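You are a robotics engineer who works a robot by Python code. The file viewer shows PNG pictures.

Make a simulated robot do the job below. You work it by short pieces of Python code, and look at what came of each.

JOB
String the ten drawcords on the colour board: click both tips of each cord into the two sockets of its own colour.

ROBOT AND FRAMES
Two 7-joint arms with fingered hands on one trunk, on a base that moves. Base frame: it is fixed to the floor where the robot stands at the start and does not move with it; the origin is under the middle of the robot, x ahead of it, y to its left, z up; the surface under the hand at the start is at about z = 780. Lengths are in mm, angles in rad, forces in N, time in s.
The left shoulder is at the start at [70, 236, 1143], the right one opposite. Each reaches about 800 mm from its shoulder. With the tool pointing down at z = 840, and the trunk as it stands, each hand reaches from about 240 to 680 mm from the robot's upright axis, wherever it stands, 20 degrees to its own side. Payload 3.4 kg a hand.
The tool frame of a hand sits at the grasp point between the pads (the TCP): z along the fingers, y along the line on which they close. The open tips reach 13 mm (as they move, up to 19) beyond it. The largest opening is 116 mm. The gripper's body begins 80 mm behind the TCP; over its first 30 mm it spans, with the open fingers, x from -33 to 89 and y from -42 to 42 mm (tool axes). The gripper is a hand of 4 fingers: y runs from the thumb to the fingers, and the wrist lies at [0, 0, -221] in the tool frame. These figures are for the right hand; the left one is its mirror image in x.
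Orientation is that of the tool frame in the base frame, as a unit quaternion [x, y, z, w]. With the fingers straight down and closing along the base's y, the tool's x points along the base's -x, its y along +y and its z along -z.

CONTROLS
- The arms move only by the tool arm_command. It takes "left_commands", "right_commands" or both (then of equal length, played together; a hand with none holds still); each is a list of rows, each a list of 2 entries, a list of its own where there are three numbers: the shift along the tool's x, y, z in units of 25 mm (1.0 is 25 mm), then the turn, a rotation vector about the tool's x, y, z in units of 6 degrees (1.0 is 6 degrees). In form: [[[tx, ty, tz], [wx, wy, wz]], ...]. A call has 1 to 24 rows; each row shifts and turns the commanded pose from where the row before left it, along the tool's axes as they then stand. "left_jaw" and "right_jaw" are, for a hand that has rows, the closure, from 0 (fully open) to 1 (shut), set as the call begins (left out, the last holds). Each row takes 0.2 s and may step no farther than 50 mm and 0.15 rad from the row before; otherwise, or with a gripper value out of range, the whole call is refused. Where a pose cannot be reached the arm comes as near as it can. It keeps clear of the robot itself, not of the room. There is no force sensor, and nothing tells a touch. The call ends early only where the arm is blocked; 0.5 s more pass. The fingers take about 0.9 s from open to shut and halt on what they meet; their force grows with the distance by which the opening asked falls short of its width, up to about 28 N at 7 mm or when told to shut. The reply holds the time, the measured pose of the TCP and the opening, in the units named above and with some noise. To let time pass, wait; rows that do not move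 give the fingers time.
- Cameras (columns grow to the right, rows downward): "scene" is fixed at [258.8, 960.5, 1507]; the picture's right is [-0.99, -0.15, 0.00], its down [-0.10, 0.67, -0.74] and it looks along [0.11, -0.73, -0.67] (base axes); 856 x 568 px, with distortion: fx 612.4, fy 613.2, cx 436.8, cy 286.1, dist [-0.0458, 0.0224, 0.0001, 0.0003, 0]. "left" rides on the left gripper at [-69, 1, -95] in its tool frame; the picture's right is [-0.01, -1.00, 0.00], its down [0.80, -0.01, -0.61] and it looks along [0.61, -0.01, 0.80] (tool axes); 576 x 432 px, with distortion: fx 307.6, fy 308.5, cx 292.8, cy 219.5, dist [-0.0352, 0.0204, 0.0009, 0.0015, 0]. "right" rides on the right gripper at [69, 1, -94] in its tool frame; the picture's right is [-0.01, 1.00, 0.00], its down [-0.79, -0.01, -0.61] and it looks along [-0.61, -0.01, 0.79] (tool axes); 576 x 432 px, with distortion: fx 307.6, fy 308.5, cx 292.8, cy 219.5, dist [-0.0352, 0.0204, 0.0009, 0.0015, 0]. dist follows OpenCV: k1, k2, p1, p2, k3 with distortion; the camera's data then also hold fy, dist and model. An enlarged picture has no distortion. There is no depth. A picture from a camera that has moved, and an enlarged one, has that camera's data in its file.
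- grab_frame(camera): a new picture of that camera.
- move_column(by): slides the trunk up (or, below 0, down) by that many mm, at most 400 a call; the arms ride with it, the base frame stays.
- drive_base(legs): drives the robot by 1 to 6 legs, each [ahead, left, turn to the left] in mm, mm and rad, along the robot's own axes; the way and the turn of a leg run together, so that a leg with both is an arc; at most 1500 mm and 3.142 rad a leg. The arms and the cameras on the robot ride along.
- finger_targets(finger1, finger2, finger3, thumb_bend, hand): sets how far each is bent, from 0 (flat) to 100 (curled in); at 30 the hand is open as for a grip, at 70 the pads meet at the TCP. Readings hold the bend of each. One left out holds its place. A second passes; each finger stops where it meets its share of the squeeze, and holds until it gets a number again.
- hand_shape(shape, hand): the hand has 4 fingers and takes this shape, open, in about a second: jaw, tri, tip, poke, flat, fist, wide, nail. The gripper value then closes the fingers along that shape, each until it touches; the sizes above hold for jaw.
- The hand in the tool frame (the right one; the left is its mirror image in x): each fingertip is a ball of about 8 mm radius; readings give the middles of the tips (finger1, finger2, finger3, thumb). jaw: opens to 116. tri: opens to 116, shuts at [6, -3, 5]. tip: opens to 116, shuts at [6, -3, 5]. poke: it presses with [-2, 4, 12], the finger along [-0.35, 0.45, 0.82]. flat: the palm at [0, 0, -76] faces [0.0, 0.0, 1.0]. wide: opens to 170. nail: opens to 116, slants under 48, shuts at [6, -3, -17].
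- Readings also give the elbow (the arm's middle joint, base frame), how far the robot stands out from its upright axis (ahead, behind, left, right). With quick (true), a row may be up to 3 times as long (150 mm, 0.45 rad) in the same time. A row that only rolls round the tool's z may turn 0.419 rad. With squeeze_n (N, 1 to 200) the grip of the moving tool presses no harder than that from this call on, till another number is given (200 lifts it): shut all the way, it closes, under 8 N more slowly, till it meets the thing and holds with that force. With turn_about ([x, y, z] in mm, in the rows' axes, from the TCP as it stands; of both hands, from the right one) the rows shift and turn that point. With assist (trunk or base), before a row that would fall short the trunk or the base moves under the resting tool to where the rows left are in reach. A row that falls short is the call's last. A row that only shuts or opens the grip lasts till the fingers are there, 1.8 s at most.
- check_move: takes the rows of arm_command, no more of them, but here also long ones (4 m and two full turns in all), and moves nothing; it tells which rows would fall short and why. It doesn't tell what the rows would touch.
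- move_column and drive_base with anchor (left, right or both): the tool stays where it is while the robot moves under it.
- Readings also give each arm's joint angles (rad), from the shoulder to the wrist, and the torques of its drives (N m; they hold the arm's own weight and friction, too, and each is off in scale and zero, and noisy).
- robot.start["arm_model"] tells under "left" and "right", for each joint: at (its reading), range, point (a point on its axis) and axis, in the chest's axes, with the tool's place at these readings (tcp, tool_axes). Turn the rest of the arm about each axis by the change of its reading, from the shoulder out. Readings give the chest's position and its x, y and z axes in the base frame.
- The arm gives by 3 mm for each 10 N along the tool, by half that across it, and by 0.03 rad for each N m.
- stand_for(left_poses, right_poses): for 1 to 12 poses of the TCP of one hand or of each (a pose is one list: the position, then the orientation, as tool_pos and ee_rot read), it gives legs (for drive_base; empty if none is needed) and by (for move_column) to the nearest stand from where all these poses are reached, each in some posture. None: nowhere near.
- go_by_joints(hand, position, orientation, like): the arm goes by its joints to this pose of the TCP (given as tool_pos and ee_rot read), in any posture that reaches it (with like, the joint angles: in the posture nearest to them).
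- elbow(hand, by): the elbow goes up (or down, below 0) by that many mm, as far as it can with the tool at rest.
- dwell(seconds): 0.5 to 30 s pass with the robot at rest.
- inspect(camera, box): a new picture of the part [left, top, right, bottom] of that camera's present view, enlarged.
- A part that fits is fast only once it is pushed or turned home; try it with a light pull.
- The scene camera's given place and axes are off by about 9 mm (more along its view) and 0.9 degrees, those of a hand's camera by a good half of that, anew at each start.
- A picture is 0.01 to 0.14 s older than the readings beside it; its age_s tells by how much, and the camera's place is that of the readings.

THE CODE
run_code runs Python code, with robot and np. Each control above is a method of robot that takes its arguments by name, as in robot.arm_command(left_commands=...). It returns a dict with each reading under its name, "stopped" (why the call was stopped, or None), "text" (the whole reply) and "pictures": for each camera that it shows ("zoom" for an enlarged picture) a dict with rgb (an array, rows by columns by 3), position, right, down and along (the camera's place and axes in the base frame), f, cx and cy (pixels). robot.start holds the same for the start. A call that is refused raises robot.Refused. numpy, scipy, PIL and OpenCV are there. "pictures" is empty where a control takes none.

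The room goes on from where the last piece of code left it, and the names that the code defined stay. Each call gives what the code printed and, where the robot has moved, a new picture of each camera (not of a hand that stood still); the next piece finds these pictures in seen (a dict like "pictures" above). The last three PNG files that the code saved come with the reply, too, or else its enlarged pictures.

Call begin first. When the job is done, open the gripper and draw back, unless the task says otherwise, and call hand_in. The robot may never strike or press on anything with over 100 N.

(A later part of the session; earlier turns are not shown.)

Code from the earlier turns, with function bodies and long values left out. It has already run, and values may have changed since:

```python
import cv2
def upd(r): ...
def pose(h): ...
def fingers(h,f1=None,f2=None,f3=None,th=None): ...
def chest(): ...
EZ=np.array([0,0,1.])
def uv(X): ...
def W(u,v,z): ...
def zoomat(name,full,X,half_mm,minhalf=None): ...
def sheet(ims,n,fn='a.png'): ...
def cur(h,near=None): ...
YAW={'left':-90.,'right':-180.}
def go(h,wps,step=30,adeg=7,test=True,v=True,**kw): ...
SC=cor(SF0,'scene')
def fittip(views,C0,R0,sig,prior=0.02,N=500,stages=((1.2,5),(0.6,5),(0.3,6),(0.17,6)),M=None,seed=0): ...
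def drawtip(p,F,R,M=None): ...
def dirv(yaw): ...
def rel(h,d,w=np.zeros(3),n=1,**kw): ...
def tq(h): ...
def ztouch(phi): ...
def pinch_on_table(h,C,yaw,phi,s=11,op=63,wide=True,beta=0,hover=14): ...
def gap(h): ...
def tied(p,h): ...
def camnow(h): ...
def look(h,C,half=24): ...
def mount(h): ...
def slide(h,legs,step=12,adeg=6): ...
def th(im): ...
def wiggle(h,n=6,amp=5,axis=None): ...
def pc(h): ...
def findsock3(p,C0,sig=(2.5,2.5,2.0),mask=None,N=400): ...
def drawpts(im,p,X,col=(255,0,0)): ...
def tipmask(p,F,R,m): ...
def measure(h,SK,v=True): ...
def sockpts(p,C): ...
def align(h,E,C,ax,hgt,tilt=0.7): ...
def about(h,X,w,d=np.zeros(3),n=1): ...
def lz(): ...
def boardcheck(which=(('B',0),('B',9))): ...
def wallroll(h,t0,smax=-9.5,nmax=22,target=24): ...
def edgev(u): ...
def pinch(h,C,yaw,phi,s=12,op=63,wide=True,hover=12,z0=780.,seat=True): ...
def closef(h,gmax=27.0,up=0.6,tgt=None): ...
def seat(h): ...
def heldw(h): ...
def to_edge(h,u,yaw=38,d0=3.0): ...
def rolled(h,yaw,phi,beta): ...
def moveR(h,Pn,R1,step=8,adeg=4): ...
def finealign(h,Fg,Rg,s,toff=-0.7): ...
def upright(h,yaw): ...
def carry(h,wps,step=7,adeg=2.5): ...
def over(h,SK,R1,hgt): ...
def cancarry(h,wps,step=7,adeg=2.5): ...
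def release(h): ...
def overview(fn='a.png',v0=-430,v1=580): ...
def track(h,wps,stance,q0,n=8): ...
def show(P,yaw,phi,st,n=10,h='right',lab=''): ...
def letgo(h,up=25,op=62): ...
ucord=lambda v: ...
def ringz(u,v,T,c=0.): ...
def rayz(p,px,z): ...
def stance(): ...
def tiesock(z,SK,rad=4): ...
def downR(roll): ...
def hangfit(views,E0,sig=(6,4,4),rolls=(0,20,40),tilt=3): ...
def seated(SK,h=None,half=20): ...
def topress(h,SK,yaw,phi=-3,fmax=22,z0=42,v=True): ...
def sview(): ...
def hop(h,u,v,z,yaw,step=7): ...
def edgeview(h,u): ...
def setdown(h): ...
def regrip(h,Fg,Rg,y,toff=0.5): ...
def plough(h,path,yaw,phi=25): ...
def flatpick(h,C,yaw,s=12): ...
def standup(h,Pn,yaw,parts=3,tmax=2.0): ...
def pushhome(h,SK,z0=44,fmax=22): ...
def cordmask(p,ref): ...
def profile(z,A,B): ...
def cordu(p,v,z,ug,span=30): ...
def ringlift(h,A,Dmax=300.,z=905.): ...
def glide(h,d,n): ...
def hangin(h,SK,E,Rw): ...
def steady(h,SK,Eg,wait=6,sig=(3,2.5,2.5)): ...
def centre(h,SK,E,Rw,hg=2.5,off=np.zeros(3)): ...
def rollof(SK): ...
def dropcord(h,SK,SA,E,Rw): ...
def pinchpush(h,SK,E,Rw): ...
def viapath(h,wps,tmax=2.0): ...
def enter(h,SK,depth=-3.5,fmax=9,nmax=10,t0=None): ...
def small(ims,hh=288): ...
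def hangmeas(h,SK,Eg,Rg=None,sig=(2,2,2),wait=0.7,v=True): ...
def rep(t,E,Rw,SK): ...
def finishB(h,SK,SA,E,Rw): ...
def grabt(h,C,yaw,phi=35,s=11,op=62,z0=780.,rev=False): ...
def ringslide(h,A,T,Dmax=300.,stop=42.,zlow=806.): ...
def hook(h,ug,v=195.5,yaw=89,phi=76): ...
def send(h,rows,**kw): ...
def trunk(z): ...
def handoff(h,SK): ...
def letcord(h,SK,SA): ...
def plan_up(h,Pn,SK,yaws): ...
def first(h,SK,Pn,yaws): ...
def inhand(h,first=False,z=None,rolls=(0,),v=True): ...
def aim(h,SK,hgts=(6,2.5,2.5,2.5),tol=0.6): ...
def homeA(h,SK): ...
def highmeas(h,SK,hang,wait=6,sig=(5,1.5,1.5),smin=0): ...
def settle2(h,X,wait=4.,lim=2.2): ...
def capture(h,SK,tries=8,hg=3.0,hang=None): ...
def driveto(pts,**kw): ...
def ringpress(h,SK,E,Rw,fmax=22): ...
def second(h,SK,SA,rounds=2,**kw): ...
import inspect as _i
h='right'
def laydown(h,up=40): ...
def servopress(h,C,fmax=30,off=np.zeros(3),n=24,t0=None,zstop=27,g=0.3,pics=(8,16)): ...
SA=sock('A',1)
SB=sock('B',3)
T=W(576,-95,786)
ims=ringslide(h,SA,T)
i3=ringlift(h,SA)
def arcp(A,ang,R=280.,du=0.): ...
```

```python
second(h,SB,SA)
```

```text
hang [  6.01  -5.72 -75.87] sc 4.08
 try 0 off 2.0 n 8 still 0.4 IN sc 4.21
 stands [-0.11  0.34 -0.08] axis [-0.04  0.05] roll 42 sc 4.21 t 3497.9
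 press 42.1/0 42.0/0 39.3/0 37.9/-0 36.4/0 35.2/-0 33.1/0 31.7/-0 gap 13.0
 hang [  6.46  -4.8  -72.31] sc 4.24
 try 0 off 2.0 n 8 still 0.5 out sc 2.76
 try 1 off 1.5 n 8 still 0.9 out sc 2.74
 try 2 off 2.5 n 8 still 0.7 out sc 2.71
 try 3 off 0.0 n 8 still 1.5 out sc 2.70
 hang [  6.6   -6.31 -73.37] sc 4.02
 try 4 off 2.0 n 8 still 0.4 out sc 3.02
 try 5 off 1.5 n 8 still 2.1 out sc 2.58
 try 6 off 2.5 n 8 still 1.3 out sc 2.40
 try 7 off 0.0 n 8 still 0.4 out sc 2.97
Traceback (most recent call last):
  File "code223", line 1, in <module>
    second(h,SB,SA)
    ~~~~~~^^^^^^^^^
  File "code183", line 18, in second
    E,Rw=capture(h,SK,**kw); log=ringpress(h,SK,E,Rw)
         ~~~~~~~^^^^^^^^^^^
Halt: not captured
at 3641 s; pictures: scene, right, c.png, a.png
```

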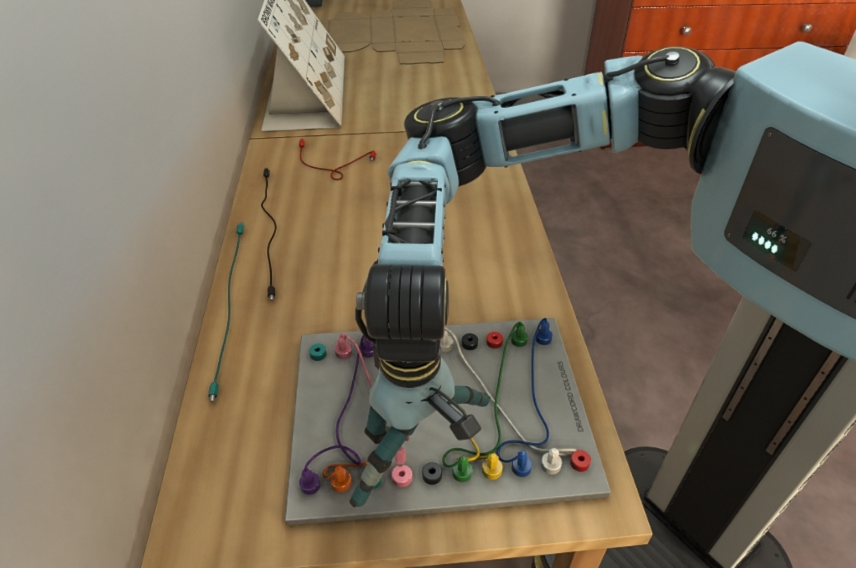

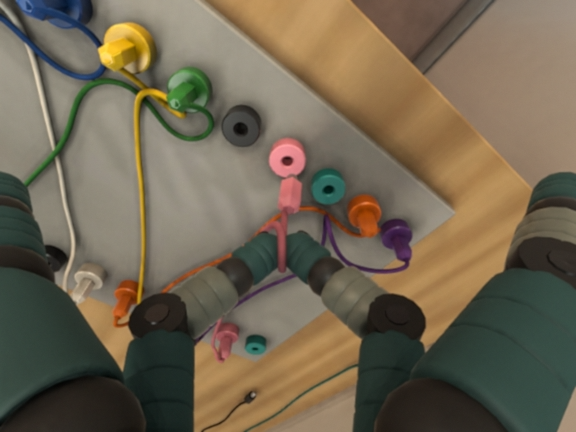

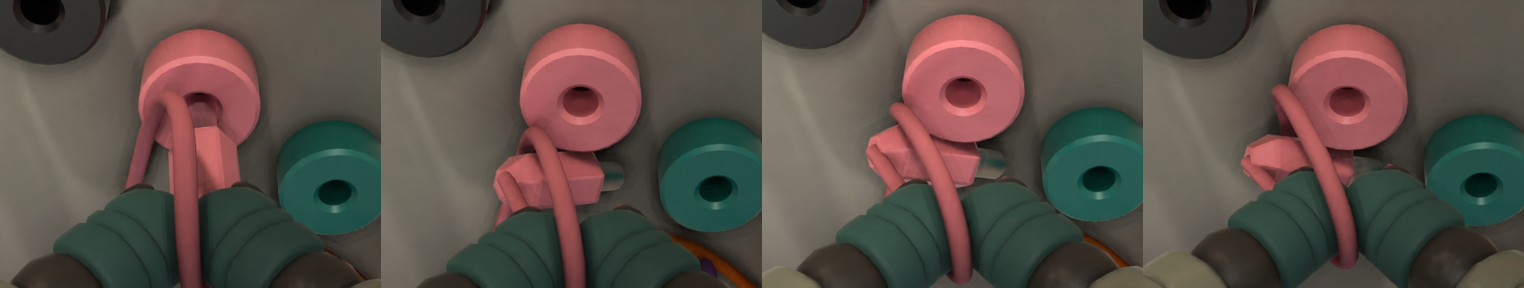

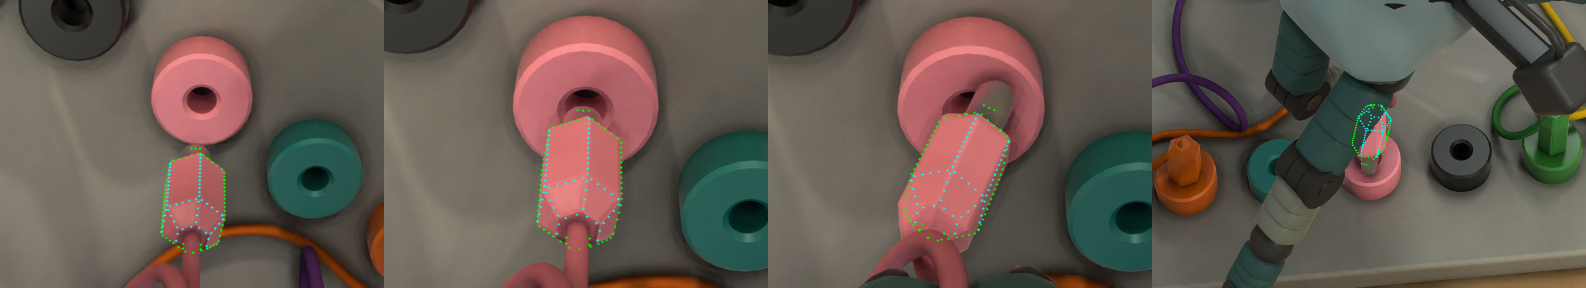

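```python
import dis
c=capture.__code__
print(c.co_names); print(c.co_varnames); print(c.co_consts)
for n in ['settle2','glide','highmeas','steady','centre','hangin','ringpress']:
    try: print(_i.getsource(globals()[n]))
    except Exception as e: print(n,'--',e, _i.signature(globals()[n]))
z1=look(h,cur(h)[0]-35*EZ,45); z2=zoomat('scene',SC,cur(h)[0]-35*EZ,60)
sheet([z1['rgb'],z2['rgb']],2)
```

```text
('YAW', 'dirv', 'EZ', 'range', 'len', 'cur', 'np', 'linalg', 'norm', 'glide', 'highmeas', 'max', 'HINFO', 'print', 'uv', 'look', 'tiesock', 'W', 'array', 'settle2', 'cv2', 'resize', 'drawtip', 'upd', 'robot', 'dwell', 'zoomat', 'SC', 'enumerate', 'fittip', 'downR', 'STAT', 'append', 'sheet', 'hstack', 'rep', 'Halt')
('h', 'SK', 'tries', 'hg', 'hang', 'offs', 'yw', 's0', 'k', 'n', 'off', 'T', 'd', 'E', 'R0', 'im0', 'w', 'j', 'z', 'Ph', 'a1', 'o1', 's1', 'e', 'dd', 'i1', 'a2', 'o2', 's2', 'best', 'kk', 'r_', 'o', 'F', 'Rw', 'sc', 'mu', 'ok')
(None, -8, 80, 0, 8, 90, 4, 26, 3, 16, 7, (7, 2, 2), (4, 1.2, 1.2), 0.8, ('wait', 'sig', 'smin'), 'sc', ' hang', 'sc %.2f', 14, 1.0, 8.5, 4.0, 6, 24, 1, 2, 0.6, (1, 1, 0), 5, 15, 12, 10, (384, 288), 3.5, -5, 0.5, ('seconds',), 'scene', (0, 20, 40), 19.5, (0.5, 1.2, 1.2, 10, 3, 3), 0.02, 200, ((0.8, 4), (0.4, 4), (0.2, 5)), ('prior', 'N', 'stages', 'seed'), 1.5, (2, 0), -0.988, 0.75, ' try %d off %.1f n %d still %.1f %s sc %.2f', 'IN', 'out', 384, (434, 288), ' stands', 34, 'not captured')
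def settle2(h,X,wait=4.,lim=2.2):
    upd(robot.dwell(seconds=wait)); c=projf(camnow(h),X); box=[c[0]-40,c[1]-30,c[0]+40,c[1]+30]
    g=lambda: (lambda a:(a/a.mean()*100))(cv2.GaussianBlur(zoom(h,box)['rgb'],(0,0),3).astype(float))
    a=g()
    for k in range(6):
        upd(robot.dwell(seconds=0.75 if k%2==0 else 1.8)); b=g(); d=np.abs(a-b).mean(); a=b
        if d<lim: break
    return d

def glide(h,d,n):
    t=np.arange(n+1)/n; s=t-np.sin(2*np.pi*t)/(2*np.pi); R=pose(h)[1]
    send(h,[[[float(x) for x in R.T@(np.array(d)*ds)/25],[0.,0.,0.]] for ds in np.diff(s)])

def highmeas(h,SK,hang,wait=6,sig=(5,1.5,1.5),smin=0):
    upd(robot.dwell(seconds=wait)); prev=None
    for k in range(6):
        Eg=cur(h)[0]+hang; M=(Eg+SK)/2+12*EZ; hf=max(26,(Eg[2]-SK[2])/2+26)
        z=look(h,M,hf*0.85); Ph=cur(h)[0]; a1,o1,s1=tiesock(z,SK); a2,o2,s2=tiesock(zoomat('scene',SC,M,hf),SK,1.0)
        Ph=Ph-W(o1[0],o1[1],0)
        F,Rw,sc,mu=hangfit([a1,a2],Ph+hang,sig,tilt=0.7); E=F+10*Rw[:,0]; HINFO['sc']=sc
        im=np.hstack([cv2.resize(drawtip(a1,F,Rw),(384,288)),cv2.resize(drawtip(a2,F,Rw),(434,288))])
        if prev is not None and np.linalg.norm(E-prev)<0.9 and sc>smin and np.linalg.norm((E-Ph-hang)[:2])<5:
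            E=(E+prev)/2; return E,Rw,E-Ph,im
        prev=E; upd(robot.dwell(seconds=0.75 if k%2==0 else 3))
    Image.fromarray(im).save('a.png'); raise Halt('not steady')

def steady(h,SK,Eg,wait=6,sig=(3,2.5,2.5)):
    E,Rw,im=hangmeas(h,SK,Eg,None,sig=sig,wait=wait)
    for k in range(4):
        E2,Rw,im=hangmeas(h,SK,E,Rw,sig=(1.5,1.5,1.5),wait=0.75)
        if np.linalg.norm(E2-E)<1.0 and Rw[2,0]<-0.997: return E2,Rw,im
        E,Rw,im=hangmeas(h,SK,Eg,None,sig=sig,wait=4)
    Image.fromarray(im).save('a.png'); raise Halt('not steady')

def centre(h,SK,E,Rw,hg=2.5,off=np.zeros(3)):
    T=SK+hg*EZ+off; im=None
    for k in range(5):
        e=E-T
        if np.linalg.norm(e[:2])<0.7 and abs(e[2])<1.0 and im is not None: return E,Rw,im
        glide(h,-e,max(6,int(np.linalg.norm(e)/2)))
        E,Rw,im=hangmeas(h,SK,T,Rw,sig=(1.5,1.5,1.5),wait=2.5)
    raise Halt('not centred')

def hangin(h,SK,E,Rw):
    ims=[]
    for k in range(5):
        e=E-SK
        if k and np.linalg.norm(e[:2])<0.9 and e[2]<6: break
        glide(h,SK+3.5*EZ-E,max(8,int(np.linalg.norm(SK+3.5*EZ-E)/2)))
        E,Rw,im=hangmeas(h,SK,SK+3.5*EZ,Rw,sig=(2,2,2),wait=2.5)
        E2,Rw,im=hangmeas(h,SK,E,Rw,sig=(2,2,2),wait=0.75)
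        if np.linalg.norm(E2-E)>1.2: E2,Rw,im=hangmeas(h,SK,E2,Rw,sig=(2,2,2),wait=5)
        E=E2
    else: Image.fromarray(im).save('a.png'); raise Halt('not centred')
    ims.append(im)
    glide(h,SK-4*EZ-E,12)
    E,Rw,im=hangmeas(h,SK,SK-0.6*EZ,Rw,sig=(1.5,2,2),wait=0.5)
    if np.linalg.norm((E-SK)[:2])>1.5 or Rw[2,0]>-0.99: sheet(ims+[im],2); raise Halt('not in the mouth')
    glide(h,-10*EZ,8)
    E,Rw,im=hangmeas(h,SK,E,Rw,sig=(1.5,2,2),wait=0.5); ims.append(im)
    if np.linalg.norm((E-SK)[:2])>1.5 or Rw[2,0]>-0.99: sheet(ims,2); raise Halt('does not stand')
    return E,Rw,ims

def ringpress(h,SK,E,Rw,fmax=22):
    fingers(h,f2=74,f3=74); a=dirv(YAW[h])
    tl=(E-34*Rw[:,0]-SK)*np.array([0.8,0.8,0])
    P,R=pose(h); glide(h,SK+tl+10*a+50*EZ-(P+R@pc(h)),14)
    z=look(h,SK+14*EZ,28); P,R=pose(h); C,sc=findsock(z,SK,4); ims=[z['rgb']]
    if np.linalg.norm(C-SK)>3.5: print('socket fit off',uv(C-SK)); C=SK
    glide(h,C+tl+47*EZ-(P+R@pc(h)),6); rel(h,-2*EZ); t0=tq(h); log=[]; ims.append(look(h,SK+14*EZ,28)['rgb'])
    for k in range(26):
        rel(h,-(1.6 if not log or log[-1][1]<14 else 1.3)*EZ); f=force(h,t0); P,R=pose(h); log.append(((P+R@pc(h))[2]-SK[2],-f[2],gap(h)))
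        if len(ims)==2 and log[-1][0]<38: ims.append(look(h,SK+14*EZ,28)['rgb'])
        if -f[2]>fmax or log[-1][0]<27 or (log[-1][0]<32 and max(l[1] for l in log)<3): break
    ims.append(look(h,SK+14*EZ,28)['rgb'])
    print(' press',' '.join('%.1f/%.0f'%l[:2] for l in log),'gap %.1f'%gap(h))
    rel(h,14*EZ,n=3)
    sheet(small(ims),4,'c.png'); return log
at 3644 s; pictures: a.png
```

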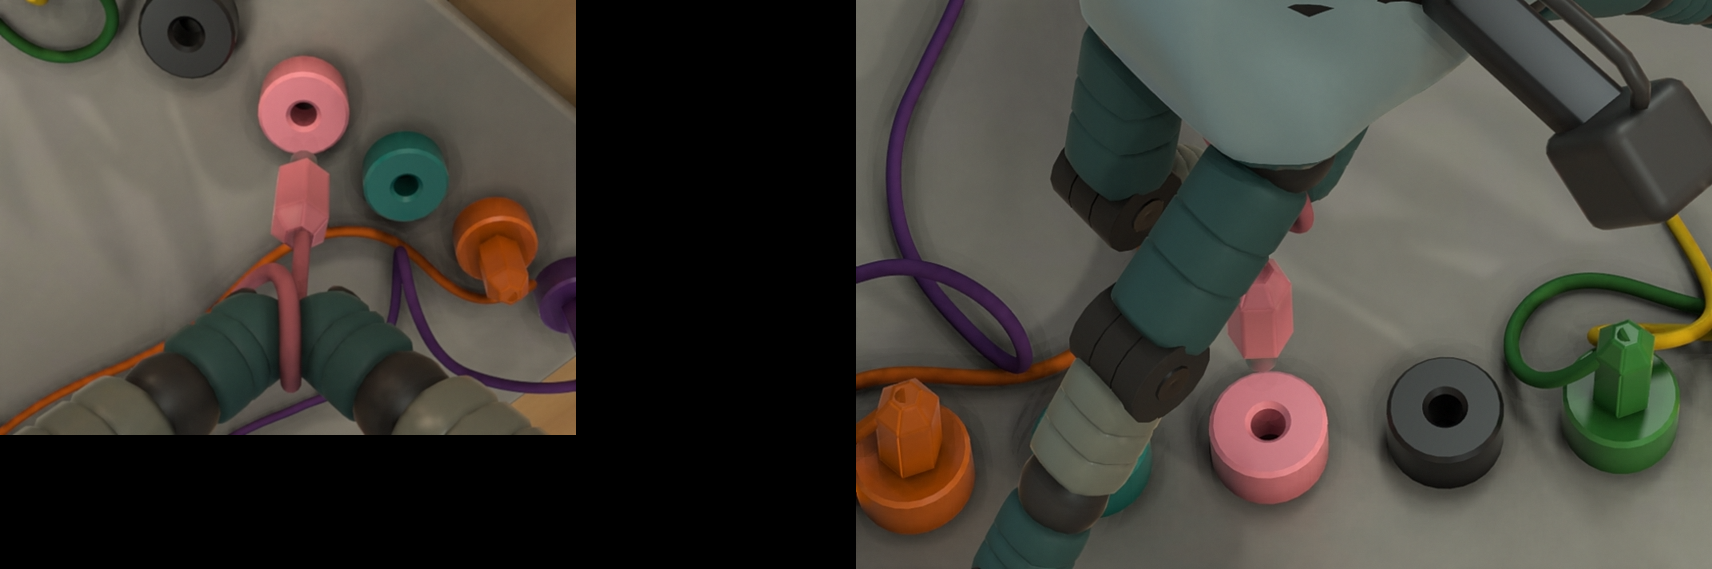

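```python
E,Rw,hang,im=highmeas(h,SB,W(6.5,-6,-73)-W(0,0,0),wait=2,sig=(4,1.2,1.2))
print(uv(E-SB),uv(hang))
glide(h,SB+3*EZ-E,14)
E,Rw,im=steady(h,SB,SB+3*EZ,wait=5,sig=(1.5,1.5,1.5)); print(uv(E-SB),uv(Rw[:,0]))
if np.linalg.norm((E-SB)[:2])>0.6:
    glide(h,SB+2.5*EZ-E,8); E,Rw,im=steady(h,SB,SB+2.5*EZ,wait=4,sig=(1.5,1.5,1.5)); print(uv(E-SB),uv(Rw[:,0]))
ims=[look(h,SB+14*EZ,24)['rgb']]
for k in range(5):
    glide(h,-1.5*EZ,4); upd(robot.dwell(seconds=0.5)); ims.append(look(h,SB+14*EZ,24)['rgb']); print(uv(cur(h)[0]-SB))
sheet(small(ims),3)
```

```text
[-0.44  0.82 27.17] [  6.33  -5.94 -72.4 ]
[0.14 0.11 2.72] [ 0. -0. -1.]
[-5.18  7.18 73.27]
[-4.41  5.74 73.07]
[-3.72  6.81 71.17]
[-4.45  6.37 71.77]
[-5.18  5.53 68.47]
at 3668 s; pictures: scene, right, a.png
```

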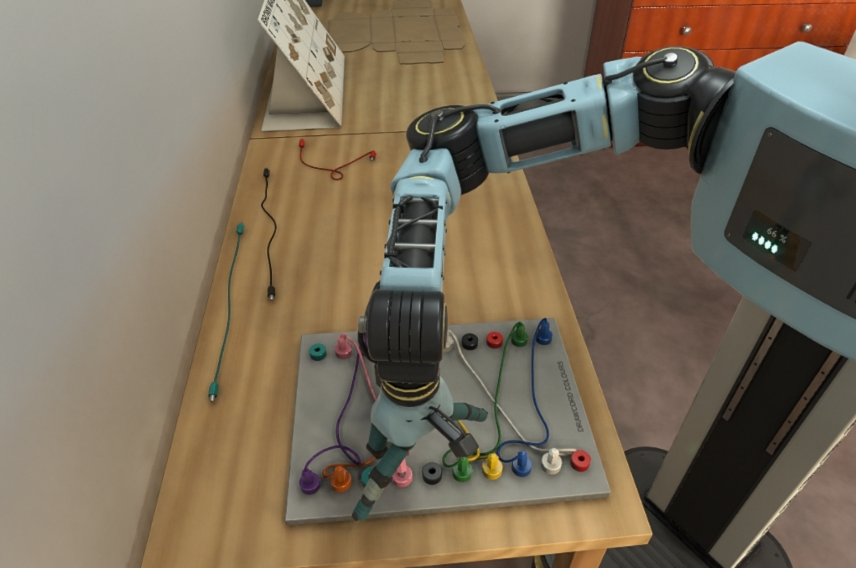

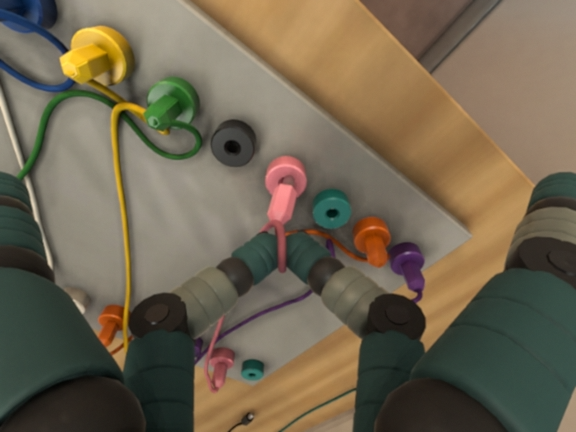

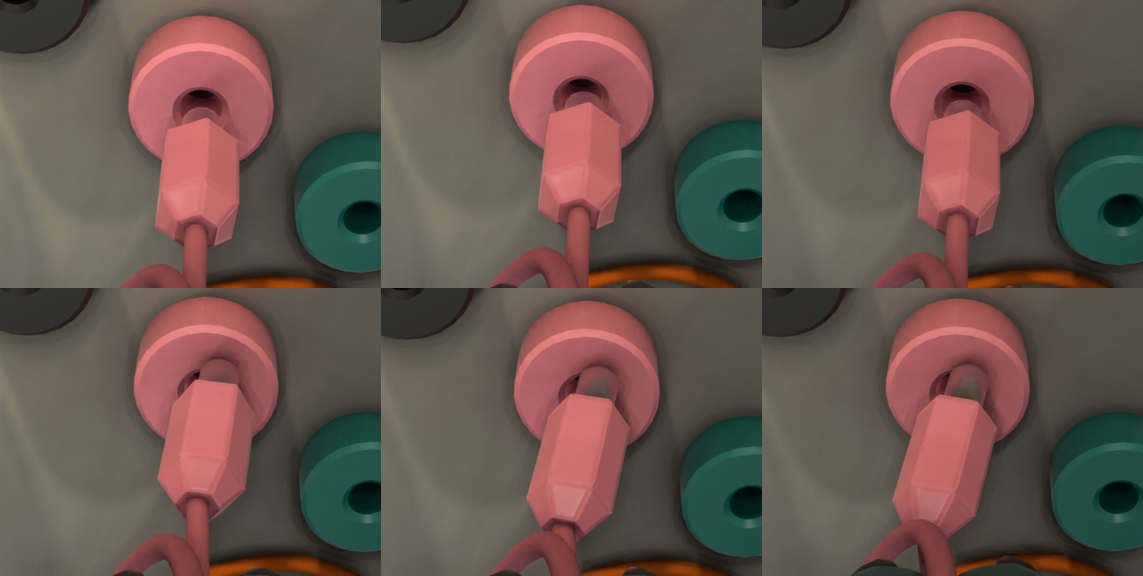

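```python
def standmeas(h,SK,Eg=None):
    a1,o1,s1=tiesock(look(h,SK+14*EZ,24),SK); a2,o2,s2=tiesock(zoomat('scene',SC,SK+14*EZ,26),SK,1.0); best=None
    Eg=SK if Eg is None else Eg
    for k,ro in enumerate((0,20,40)):
        o=fittip([a1,a2],Eg+19.7*EZ,downR(ro),[0.6,2,2,10,6,6],prior=0.01,N=300,stages=((1.2,4),(0.8,4),(0.4,4),(0.2,5)),seed=k)
        if best is None or o[2]>best[2]: best=o
    F,Rw,sc,mu=best; E=F+10*Rw[:,0]
    print('  pin',uv(E-SK).round(1),'axis',uv(Rw[:,0])[:2],'sc %.2f'%sc)
    return E,Rw,sc,cv2.resize(drawtip(a1,F,Rw),(384,288))
E,Rw,sc,im=standmeas(h,SB); ims=[im]
glide(h,2.5*EZ,4)
for k in range(5):
    glide(h,W(-0.4,-2,0)-W(0,0,0),5); upd(robot.dwell(seconds=0.5)); E,Rw,sc,im=standmeas(h,SB); ims.append(im)
    if np.linalg.norm((E-SB)[:2])<1.2 and sc>3.5: break
sheet(ims,3)
```

```text
pin [ 0.3  1.6 -1.3] axis [-0.03  0.3 ] sc 3.69
  pin [ 0.4  2.  -2. ] axis [-0.02  0.16] sc 4.05
  pin [-1.1  5.3  0.1] axis [-0.05  0.29] sc 5.06
  pin [ 1.2 -5.5 -0.5] axis [ 0.01 -0.02] sc 4.25
  pin [ 1.1 -5.3 -0.2] axis [ 0.01 -0.  ] sc 4.45
  pin [ 0.9 -4.7 -0.1] axis [0.   0.07] sc 4.51
at 3678 s; pictures: scene, right, a.png
```

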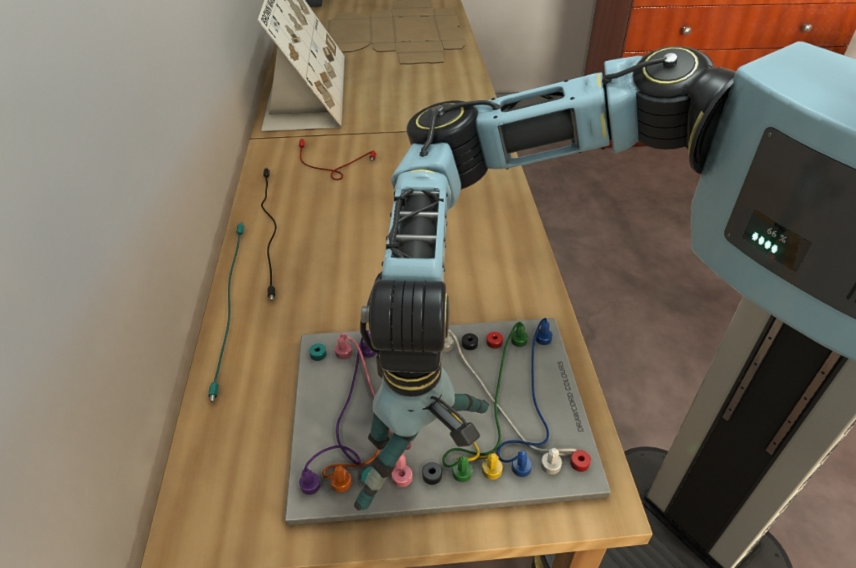

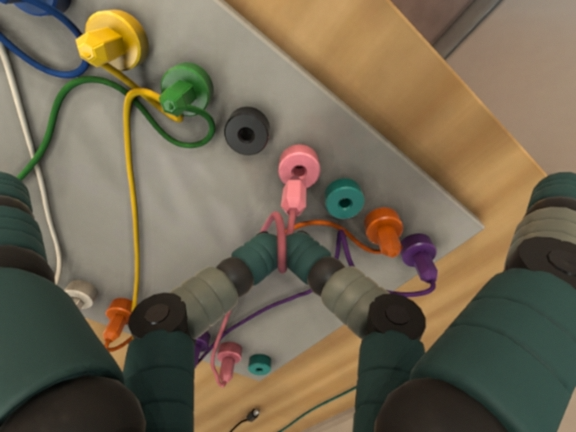

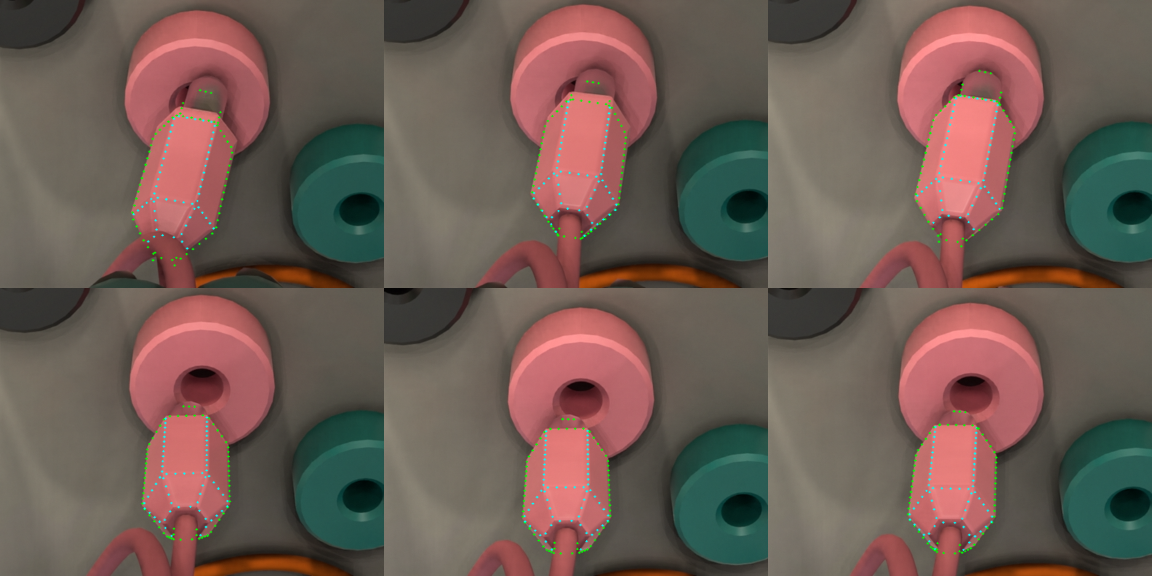

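```python
def hover(h,SK,off=np.zeros(3),hg=2.5,tol=0.45,hang=None):
    T=SK+hg*EZ+off
    glide(h,T+8*EZ-hang-cur(h)[0],8); glide(h,-8*EZ,8); Rw=None
    for k in range(7):
        E,Rw,im=steady(h,SK,T,wait=5 if k==0 else 3.5,sig=(1.5,1.5,1.5)); e=E-T
        print('  hover',uv(E-SK).round(1))
        if np.linalg.norm(e[:2])<tol and abs(e[2])<1.3: return E,Rw,im
        if abs(e[2])<1.0: e[2]=0
        glide(h,-0.85*e,6)
    return E,Rw,im
def drop(h,SK,d=7):
    r=upd(robot.move_column(by=-float(d))); upd(robot.dwell(seconds=0.5))
    return standmeas(h,SK)
glide(h,12*EZ,8)
E,Rw,im0=hover(h,SB,hang=hang)
p0=cur(h)[0]
E,Rw,sc,im=drop(h,SB); print(uv(cur(h)[0]-p0))
sheet([im0,im],2)
```

```text
hover [-1.2 -1.   2.7]
  hover [-1.  -0.1  3.4]
  hover [-1.3  0.4  3.6]
  hover [ 0.9 -1.1  1.8]
  hover [ 0.4 -0.3  2.1]
  pin [ 1.4 -0.7 -1.1] axis [ 0.19 -0.31] sc 3.00
[ 1.8   0.16 -8.5 ]
at 3714 s; pictures: scene, right, left, a.png
```

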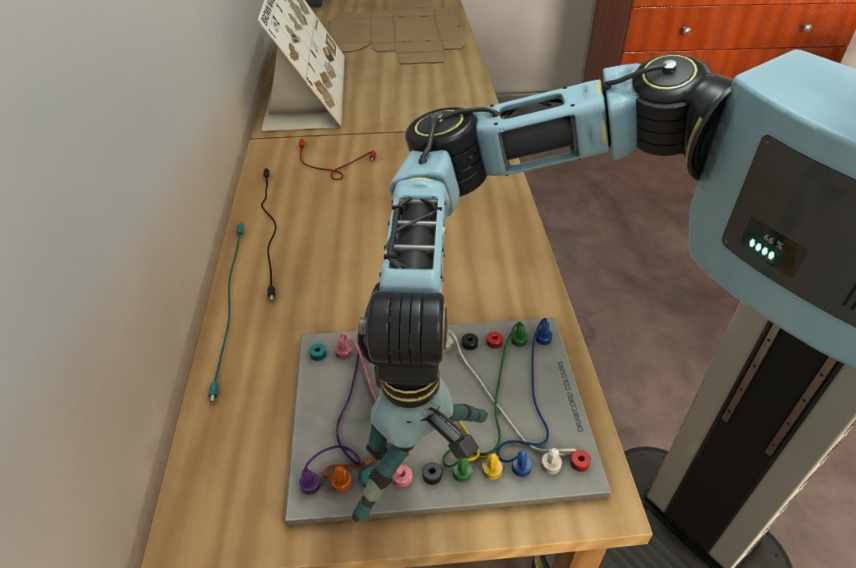

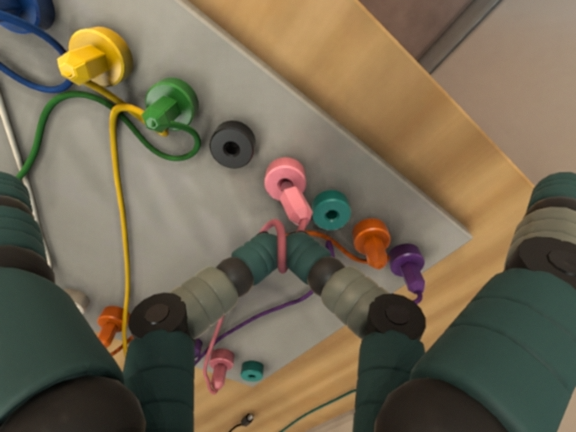

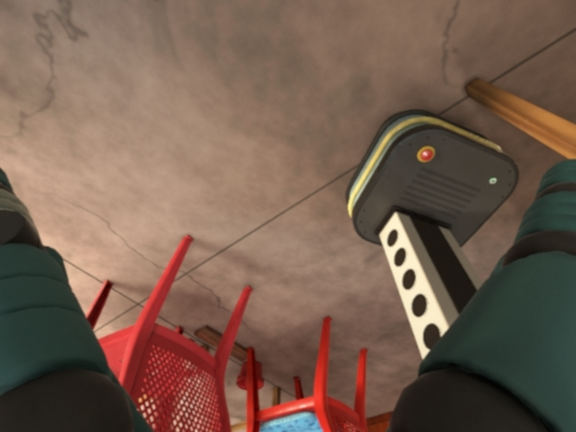

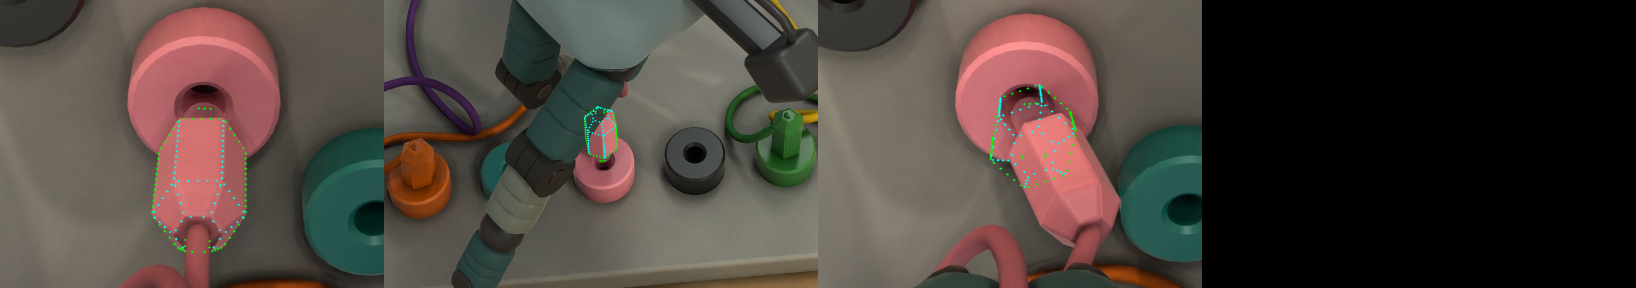

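```python
ims=[look(h,SB+14*EZ,26)['rgb']]; ims2=[zoomat('scene',SC,SB+14*EZ,26)['rgb']]
for k in range(3):
    upd(robot.move_column(by=1.5)); upd(robot.dwell(seconds=0.5)); ims.append(look(h,SB+14*EZ,26)['rgb']); print(uv(cur(h)[0]-SB),chest()[0][2])
    ims2.append(zoomat('scene',SC,SB+14*EZ,26)['rgb'])
sheet(small(ims)+[cv2.resize(a,(434,288))[:,25:409] for a in ims2],4)
```

```text
[-4.19  5.79 67.37] 1171.1
[-4.17  5.06 70.67] 1173.2
[-3.89  7.37 70.87] 1173.2
at 3718 s; pictures: scene, right, left, a.png
```

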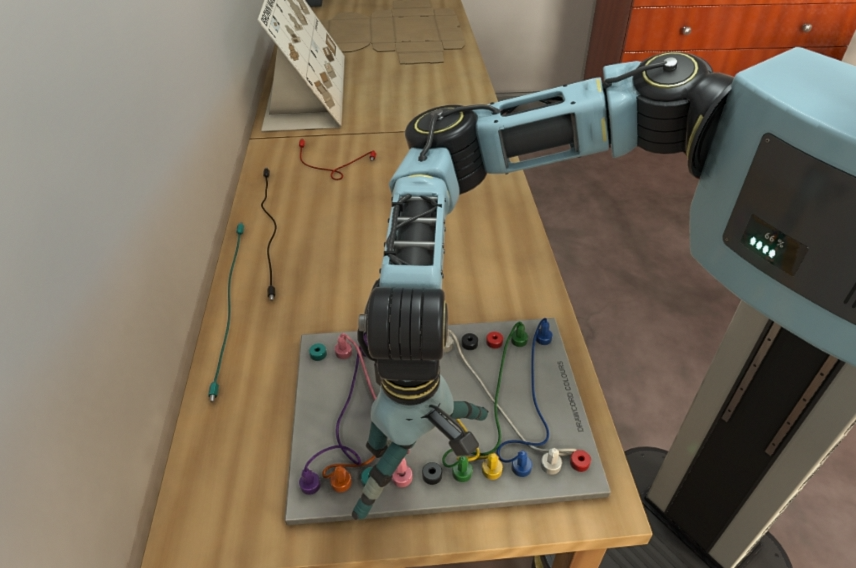

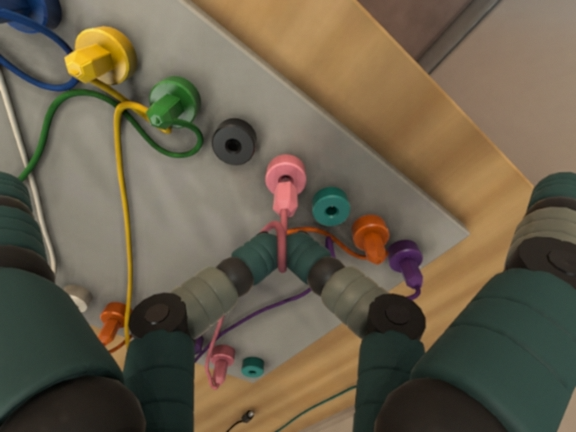

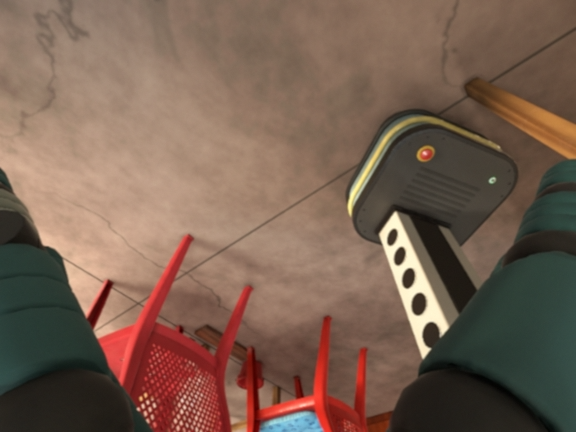

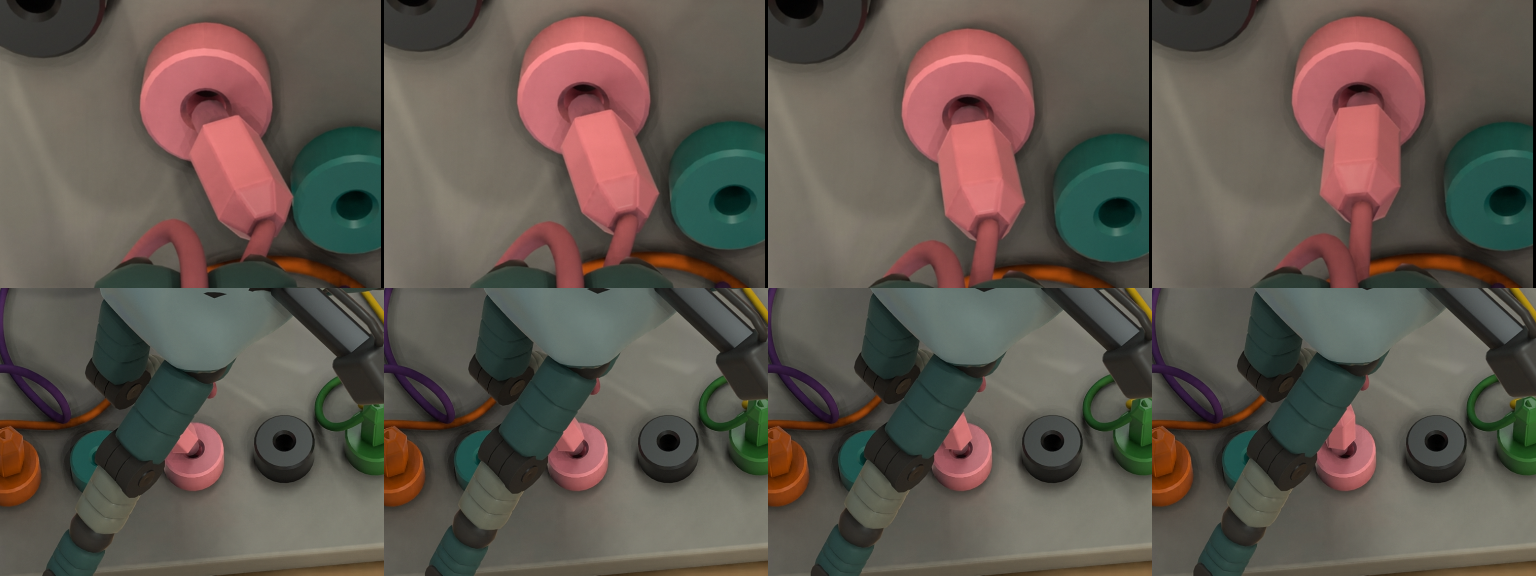

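```python
E,Rw,sc,im=standmeas(h,SB); ims=[im]
for k in range(3):
    upd(robot.move_column(by=-2.0)); upd(robot.dwell(seconds=0.5)); E,Rw,sc,im=standmeas(h,SB); ims.append(im)
    if Rw[2,0]>-0.985 or sc<3.5: break
sheet(ims,4)
```

```text
pin [ 0.9  0.3 -0.5] axis [ 0.01 -0.  ] sc 4.45
  pin [ 0.1  0.  -0.3] axis [-0.02 -0.14] sc 4.44
  pin [-0.2  0.3  0. ] axis [-0.15 -0.27] sc 4.05
at 3722 s; pictures: scene, right, left, a.png
```

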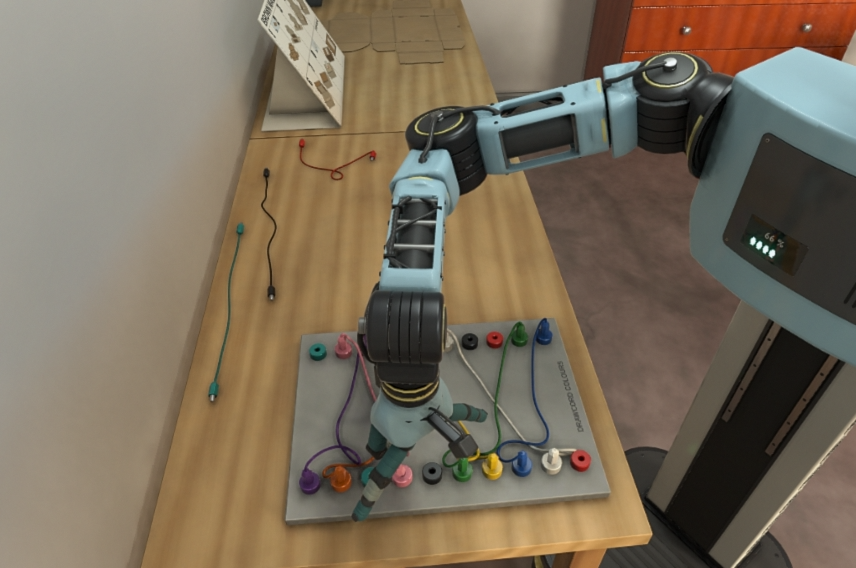

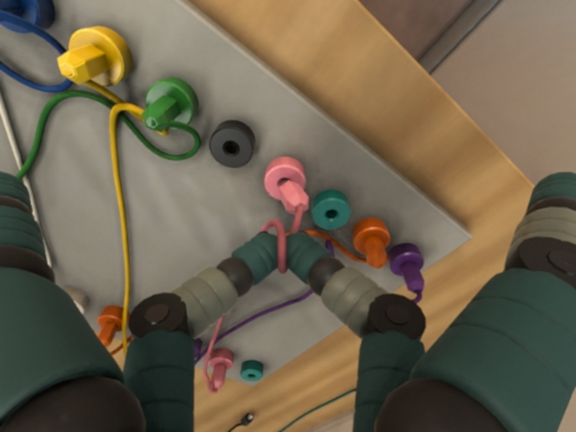

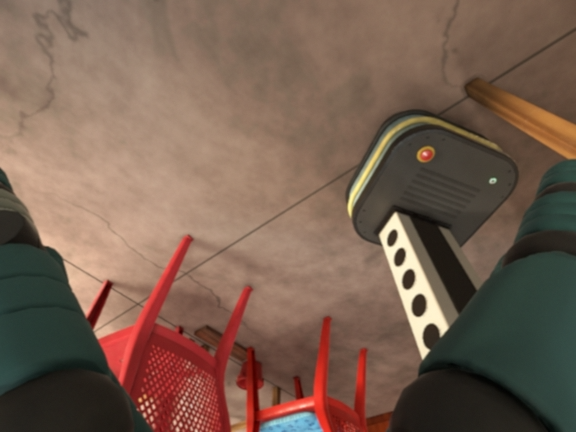

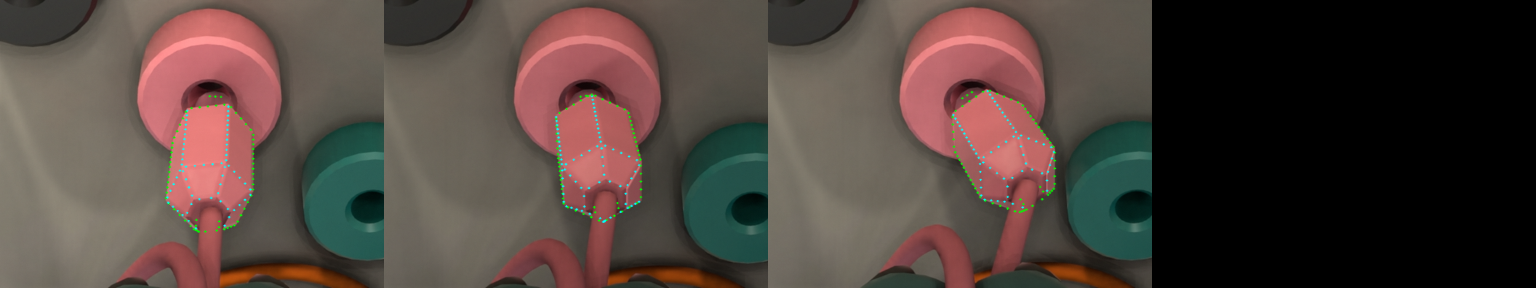

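```python
upd(robot.move_column(by=4.0)); upd(robot.dwell(seconds=1.0)); E,Rw,sc,im=standmeas(h,SB); ims=[im]
rel(h,-10*EZ,n=1); upd(robot.dwell(seconds=0.5)); E,Rw,sc,im=standmeas(h,SB); ims.append(im)
sheet(ims,4)
```

```text
pin [ 0.5 -0.3  0.1] axis [-0.  0.] sc 4.23
  pin [ 0.   0.2 -0.7] axis [-0.03 -0.01] sc 3.96
at 3727 s; pictures: scene, right, left, a.png
```

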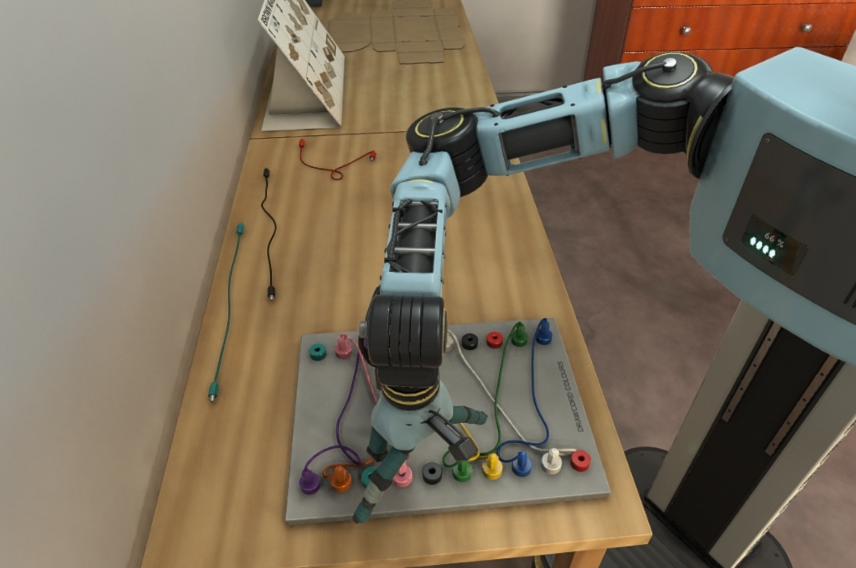

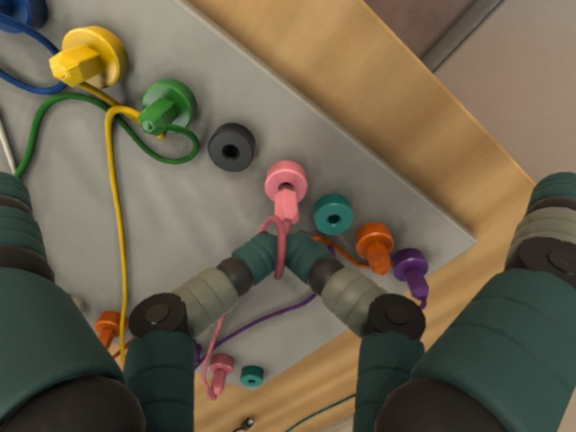

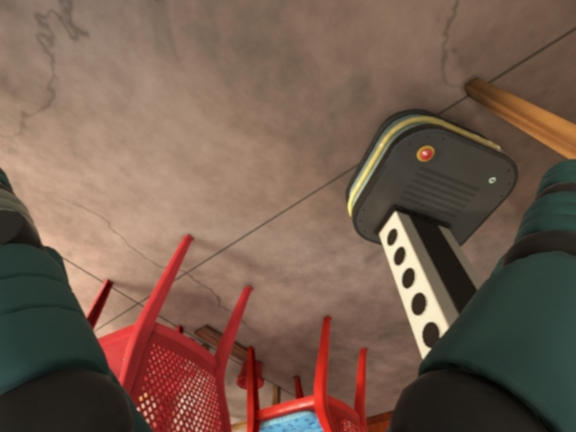

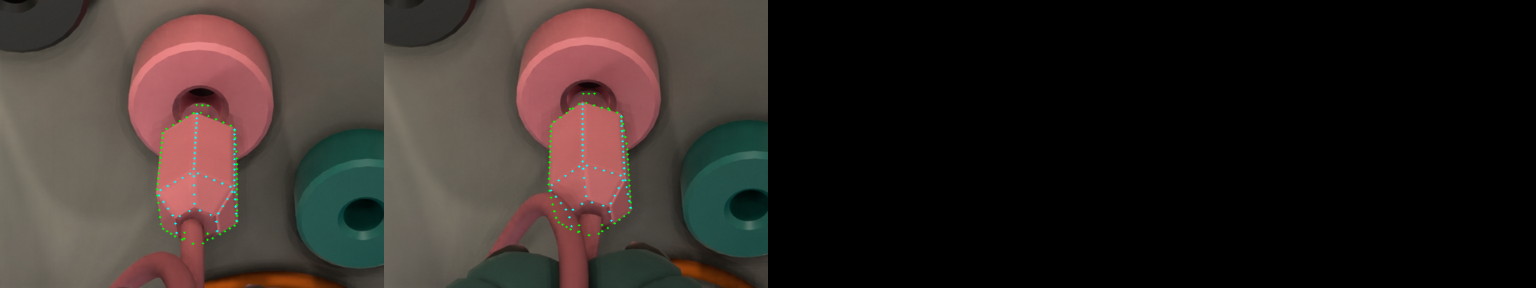

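```python
fingers(h,f2=74,f3=74); a=dirv(YAW[h]); ims=[]
P,R=pose(h); print(uv(P+R@pc(h)-SB))
for zz,aa in ((57,8),(52,7),(47,5),(44,2.5),(42,0)):
    P,R=pose(h); glide(h,SB+aa*a+zz*EZ-(P+R@pc(h)),5); E,Rw,sc,im=standmeas(h,SB); ims.append(im)
    if Rw[2,0]>-0.985 or sc<3.0: break
sheet(ims,3)
```

```text
[-3.89  5.94 63.37]
  pin [ 0.2 -0.2 -0.8] axis [-0.02 -0.03] sc 3.67
  pin [ 1.3 -1.5  0.4] axis [ 0.09 -0.17] sc 3.30
at 3730 s; pictures: scene, right, a.png
```

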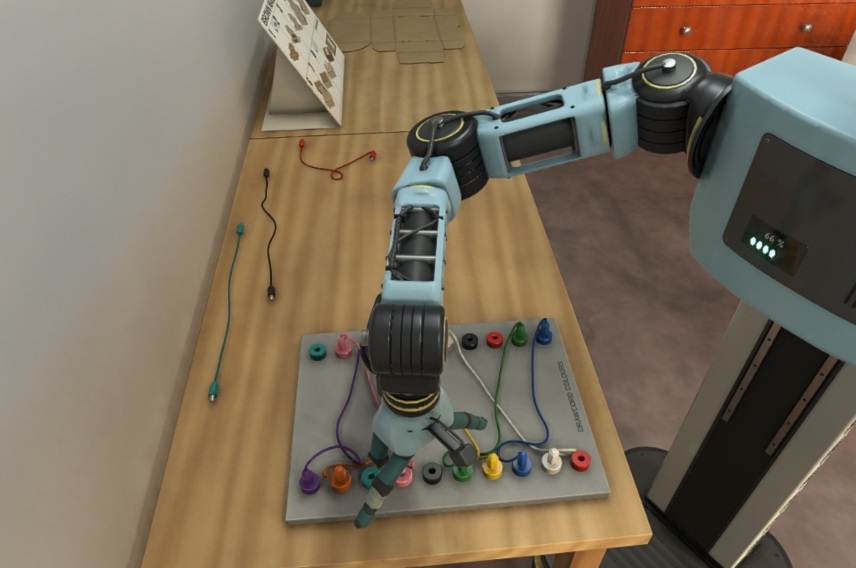

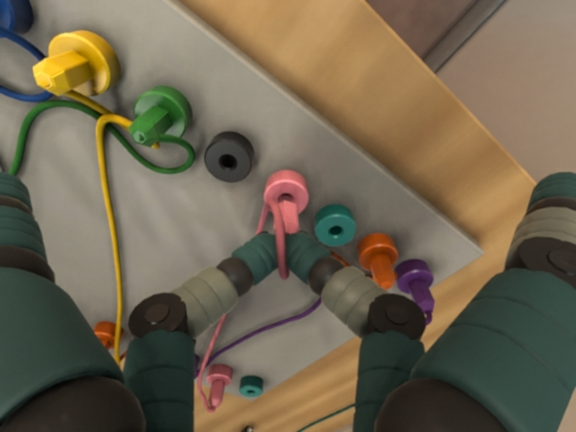

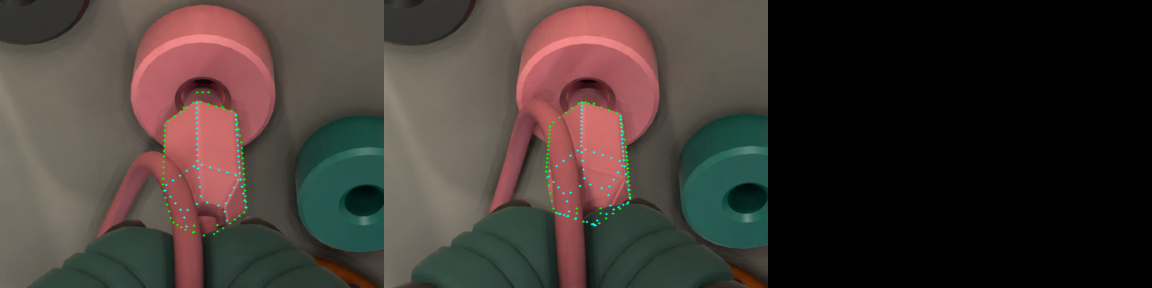

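```python
ims=[]
for zz,aa in ((48,5),(44.5,3)):
    P,R=pose(h); glide(h,SB+aa*a+zz*EZ-(P+R@pc(h)),5); ims.append(look(h,SB+14*EZ,26)['rgb'])
z2=zoomat('scene',SC,SB+14*EZ,30)['rgb']
sheet(ims+[z2[60:-60,140:-140]],3)
```

```text
at 3733 s; pictures: scene, right, a.png
```

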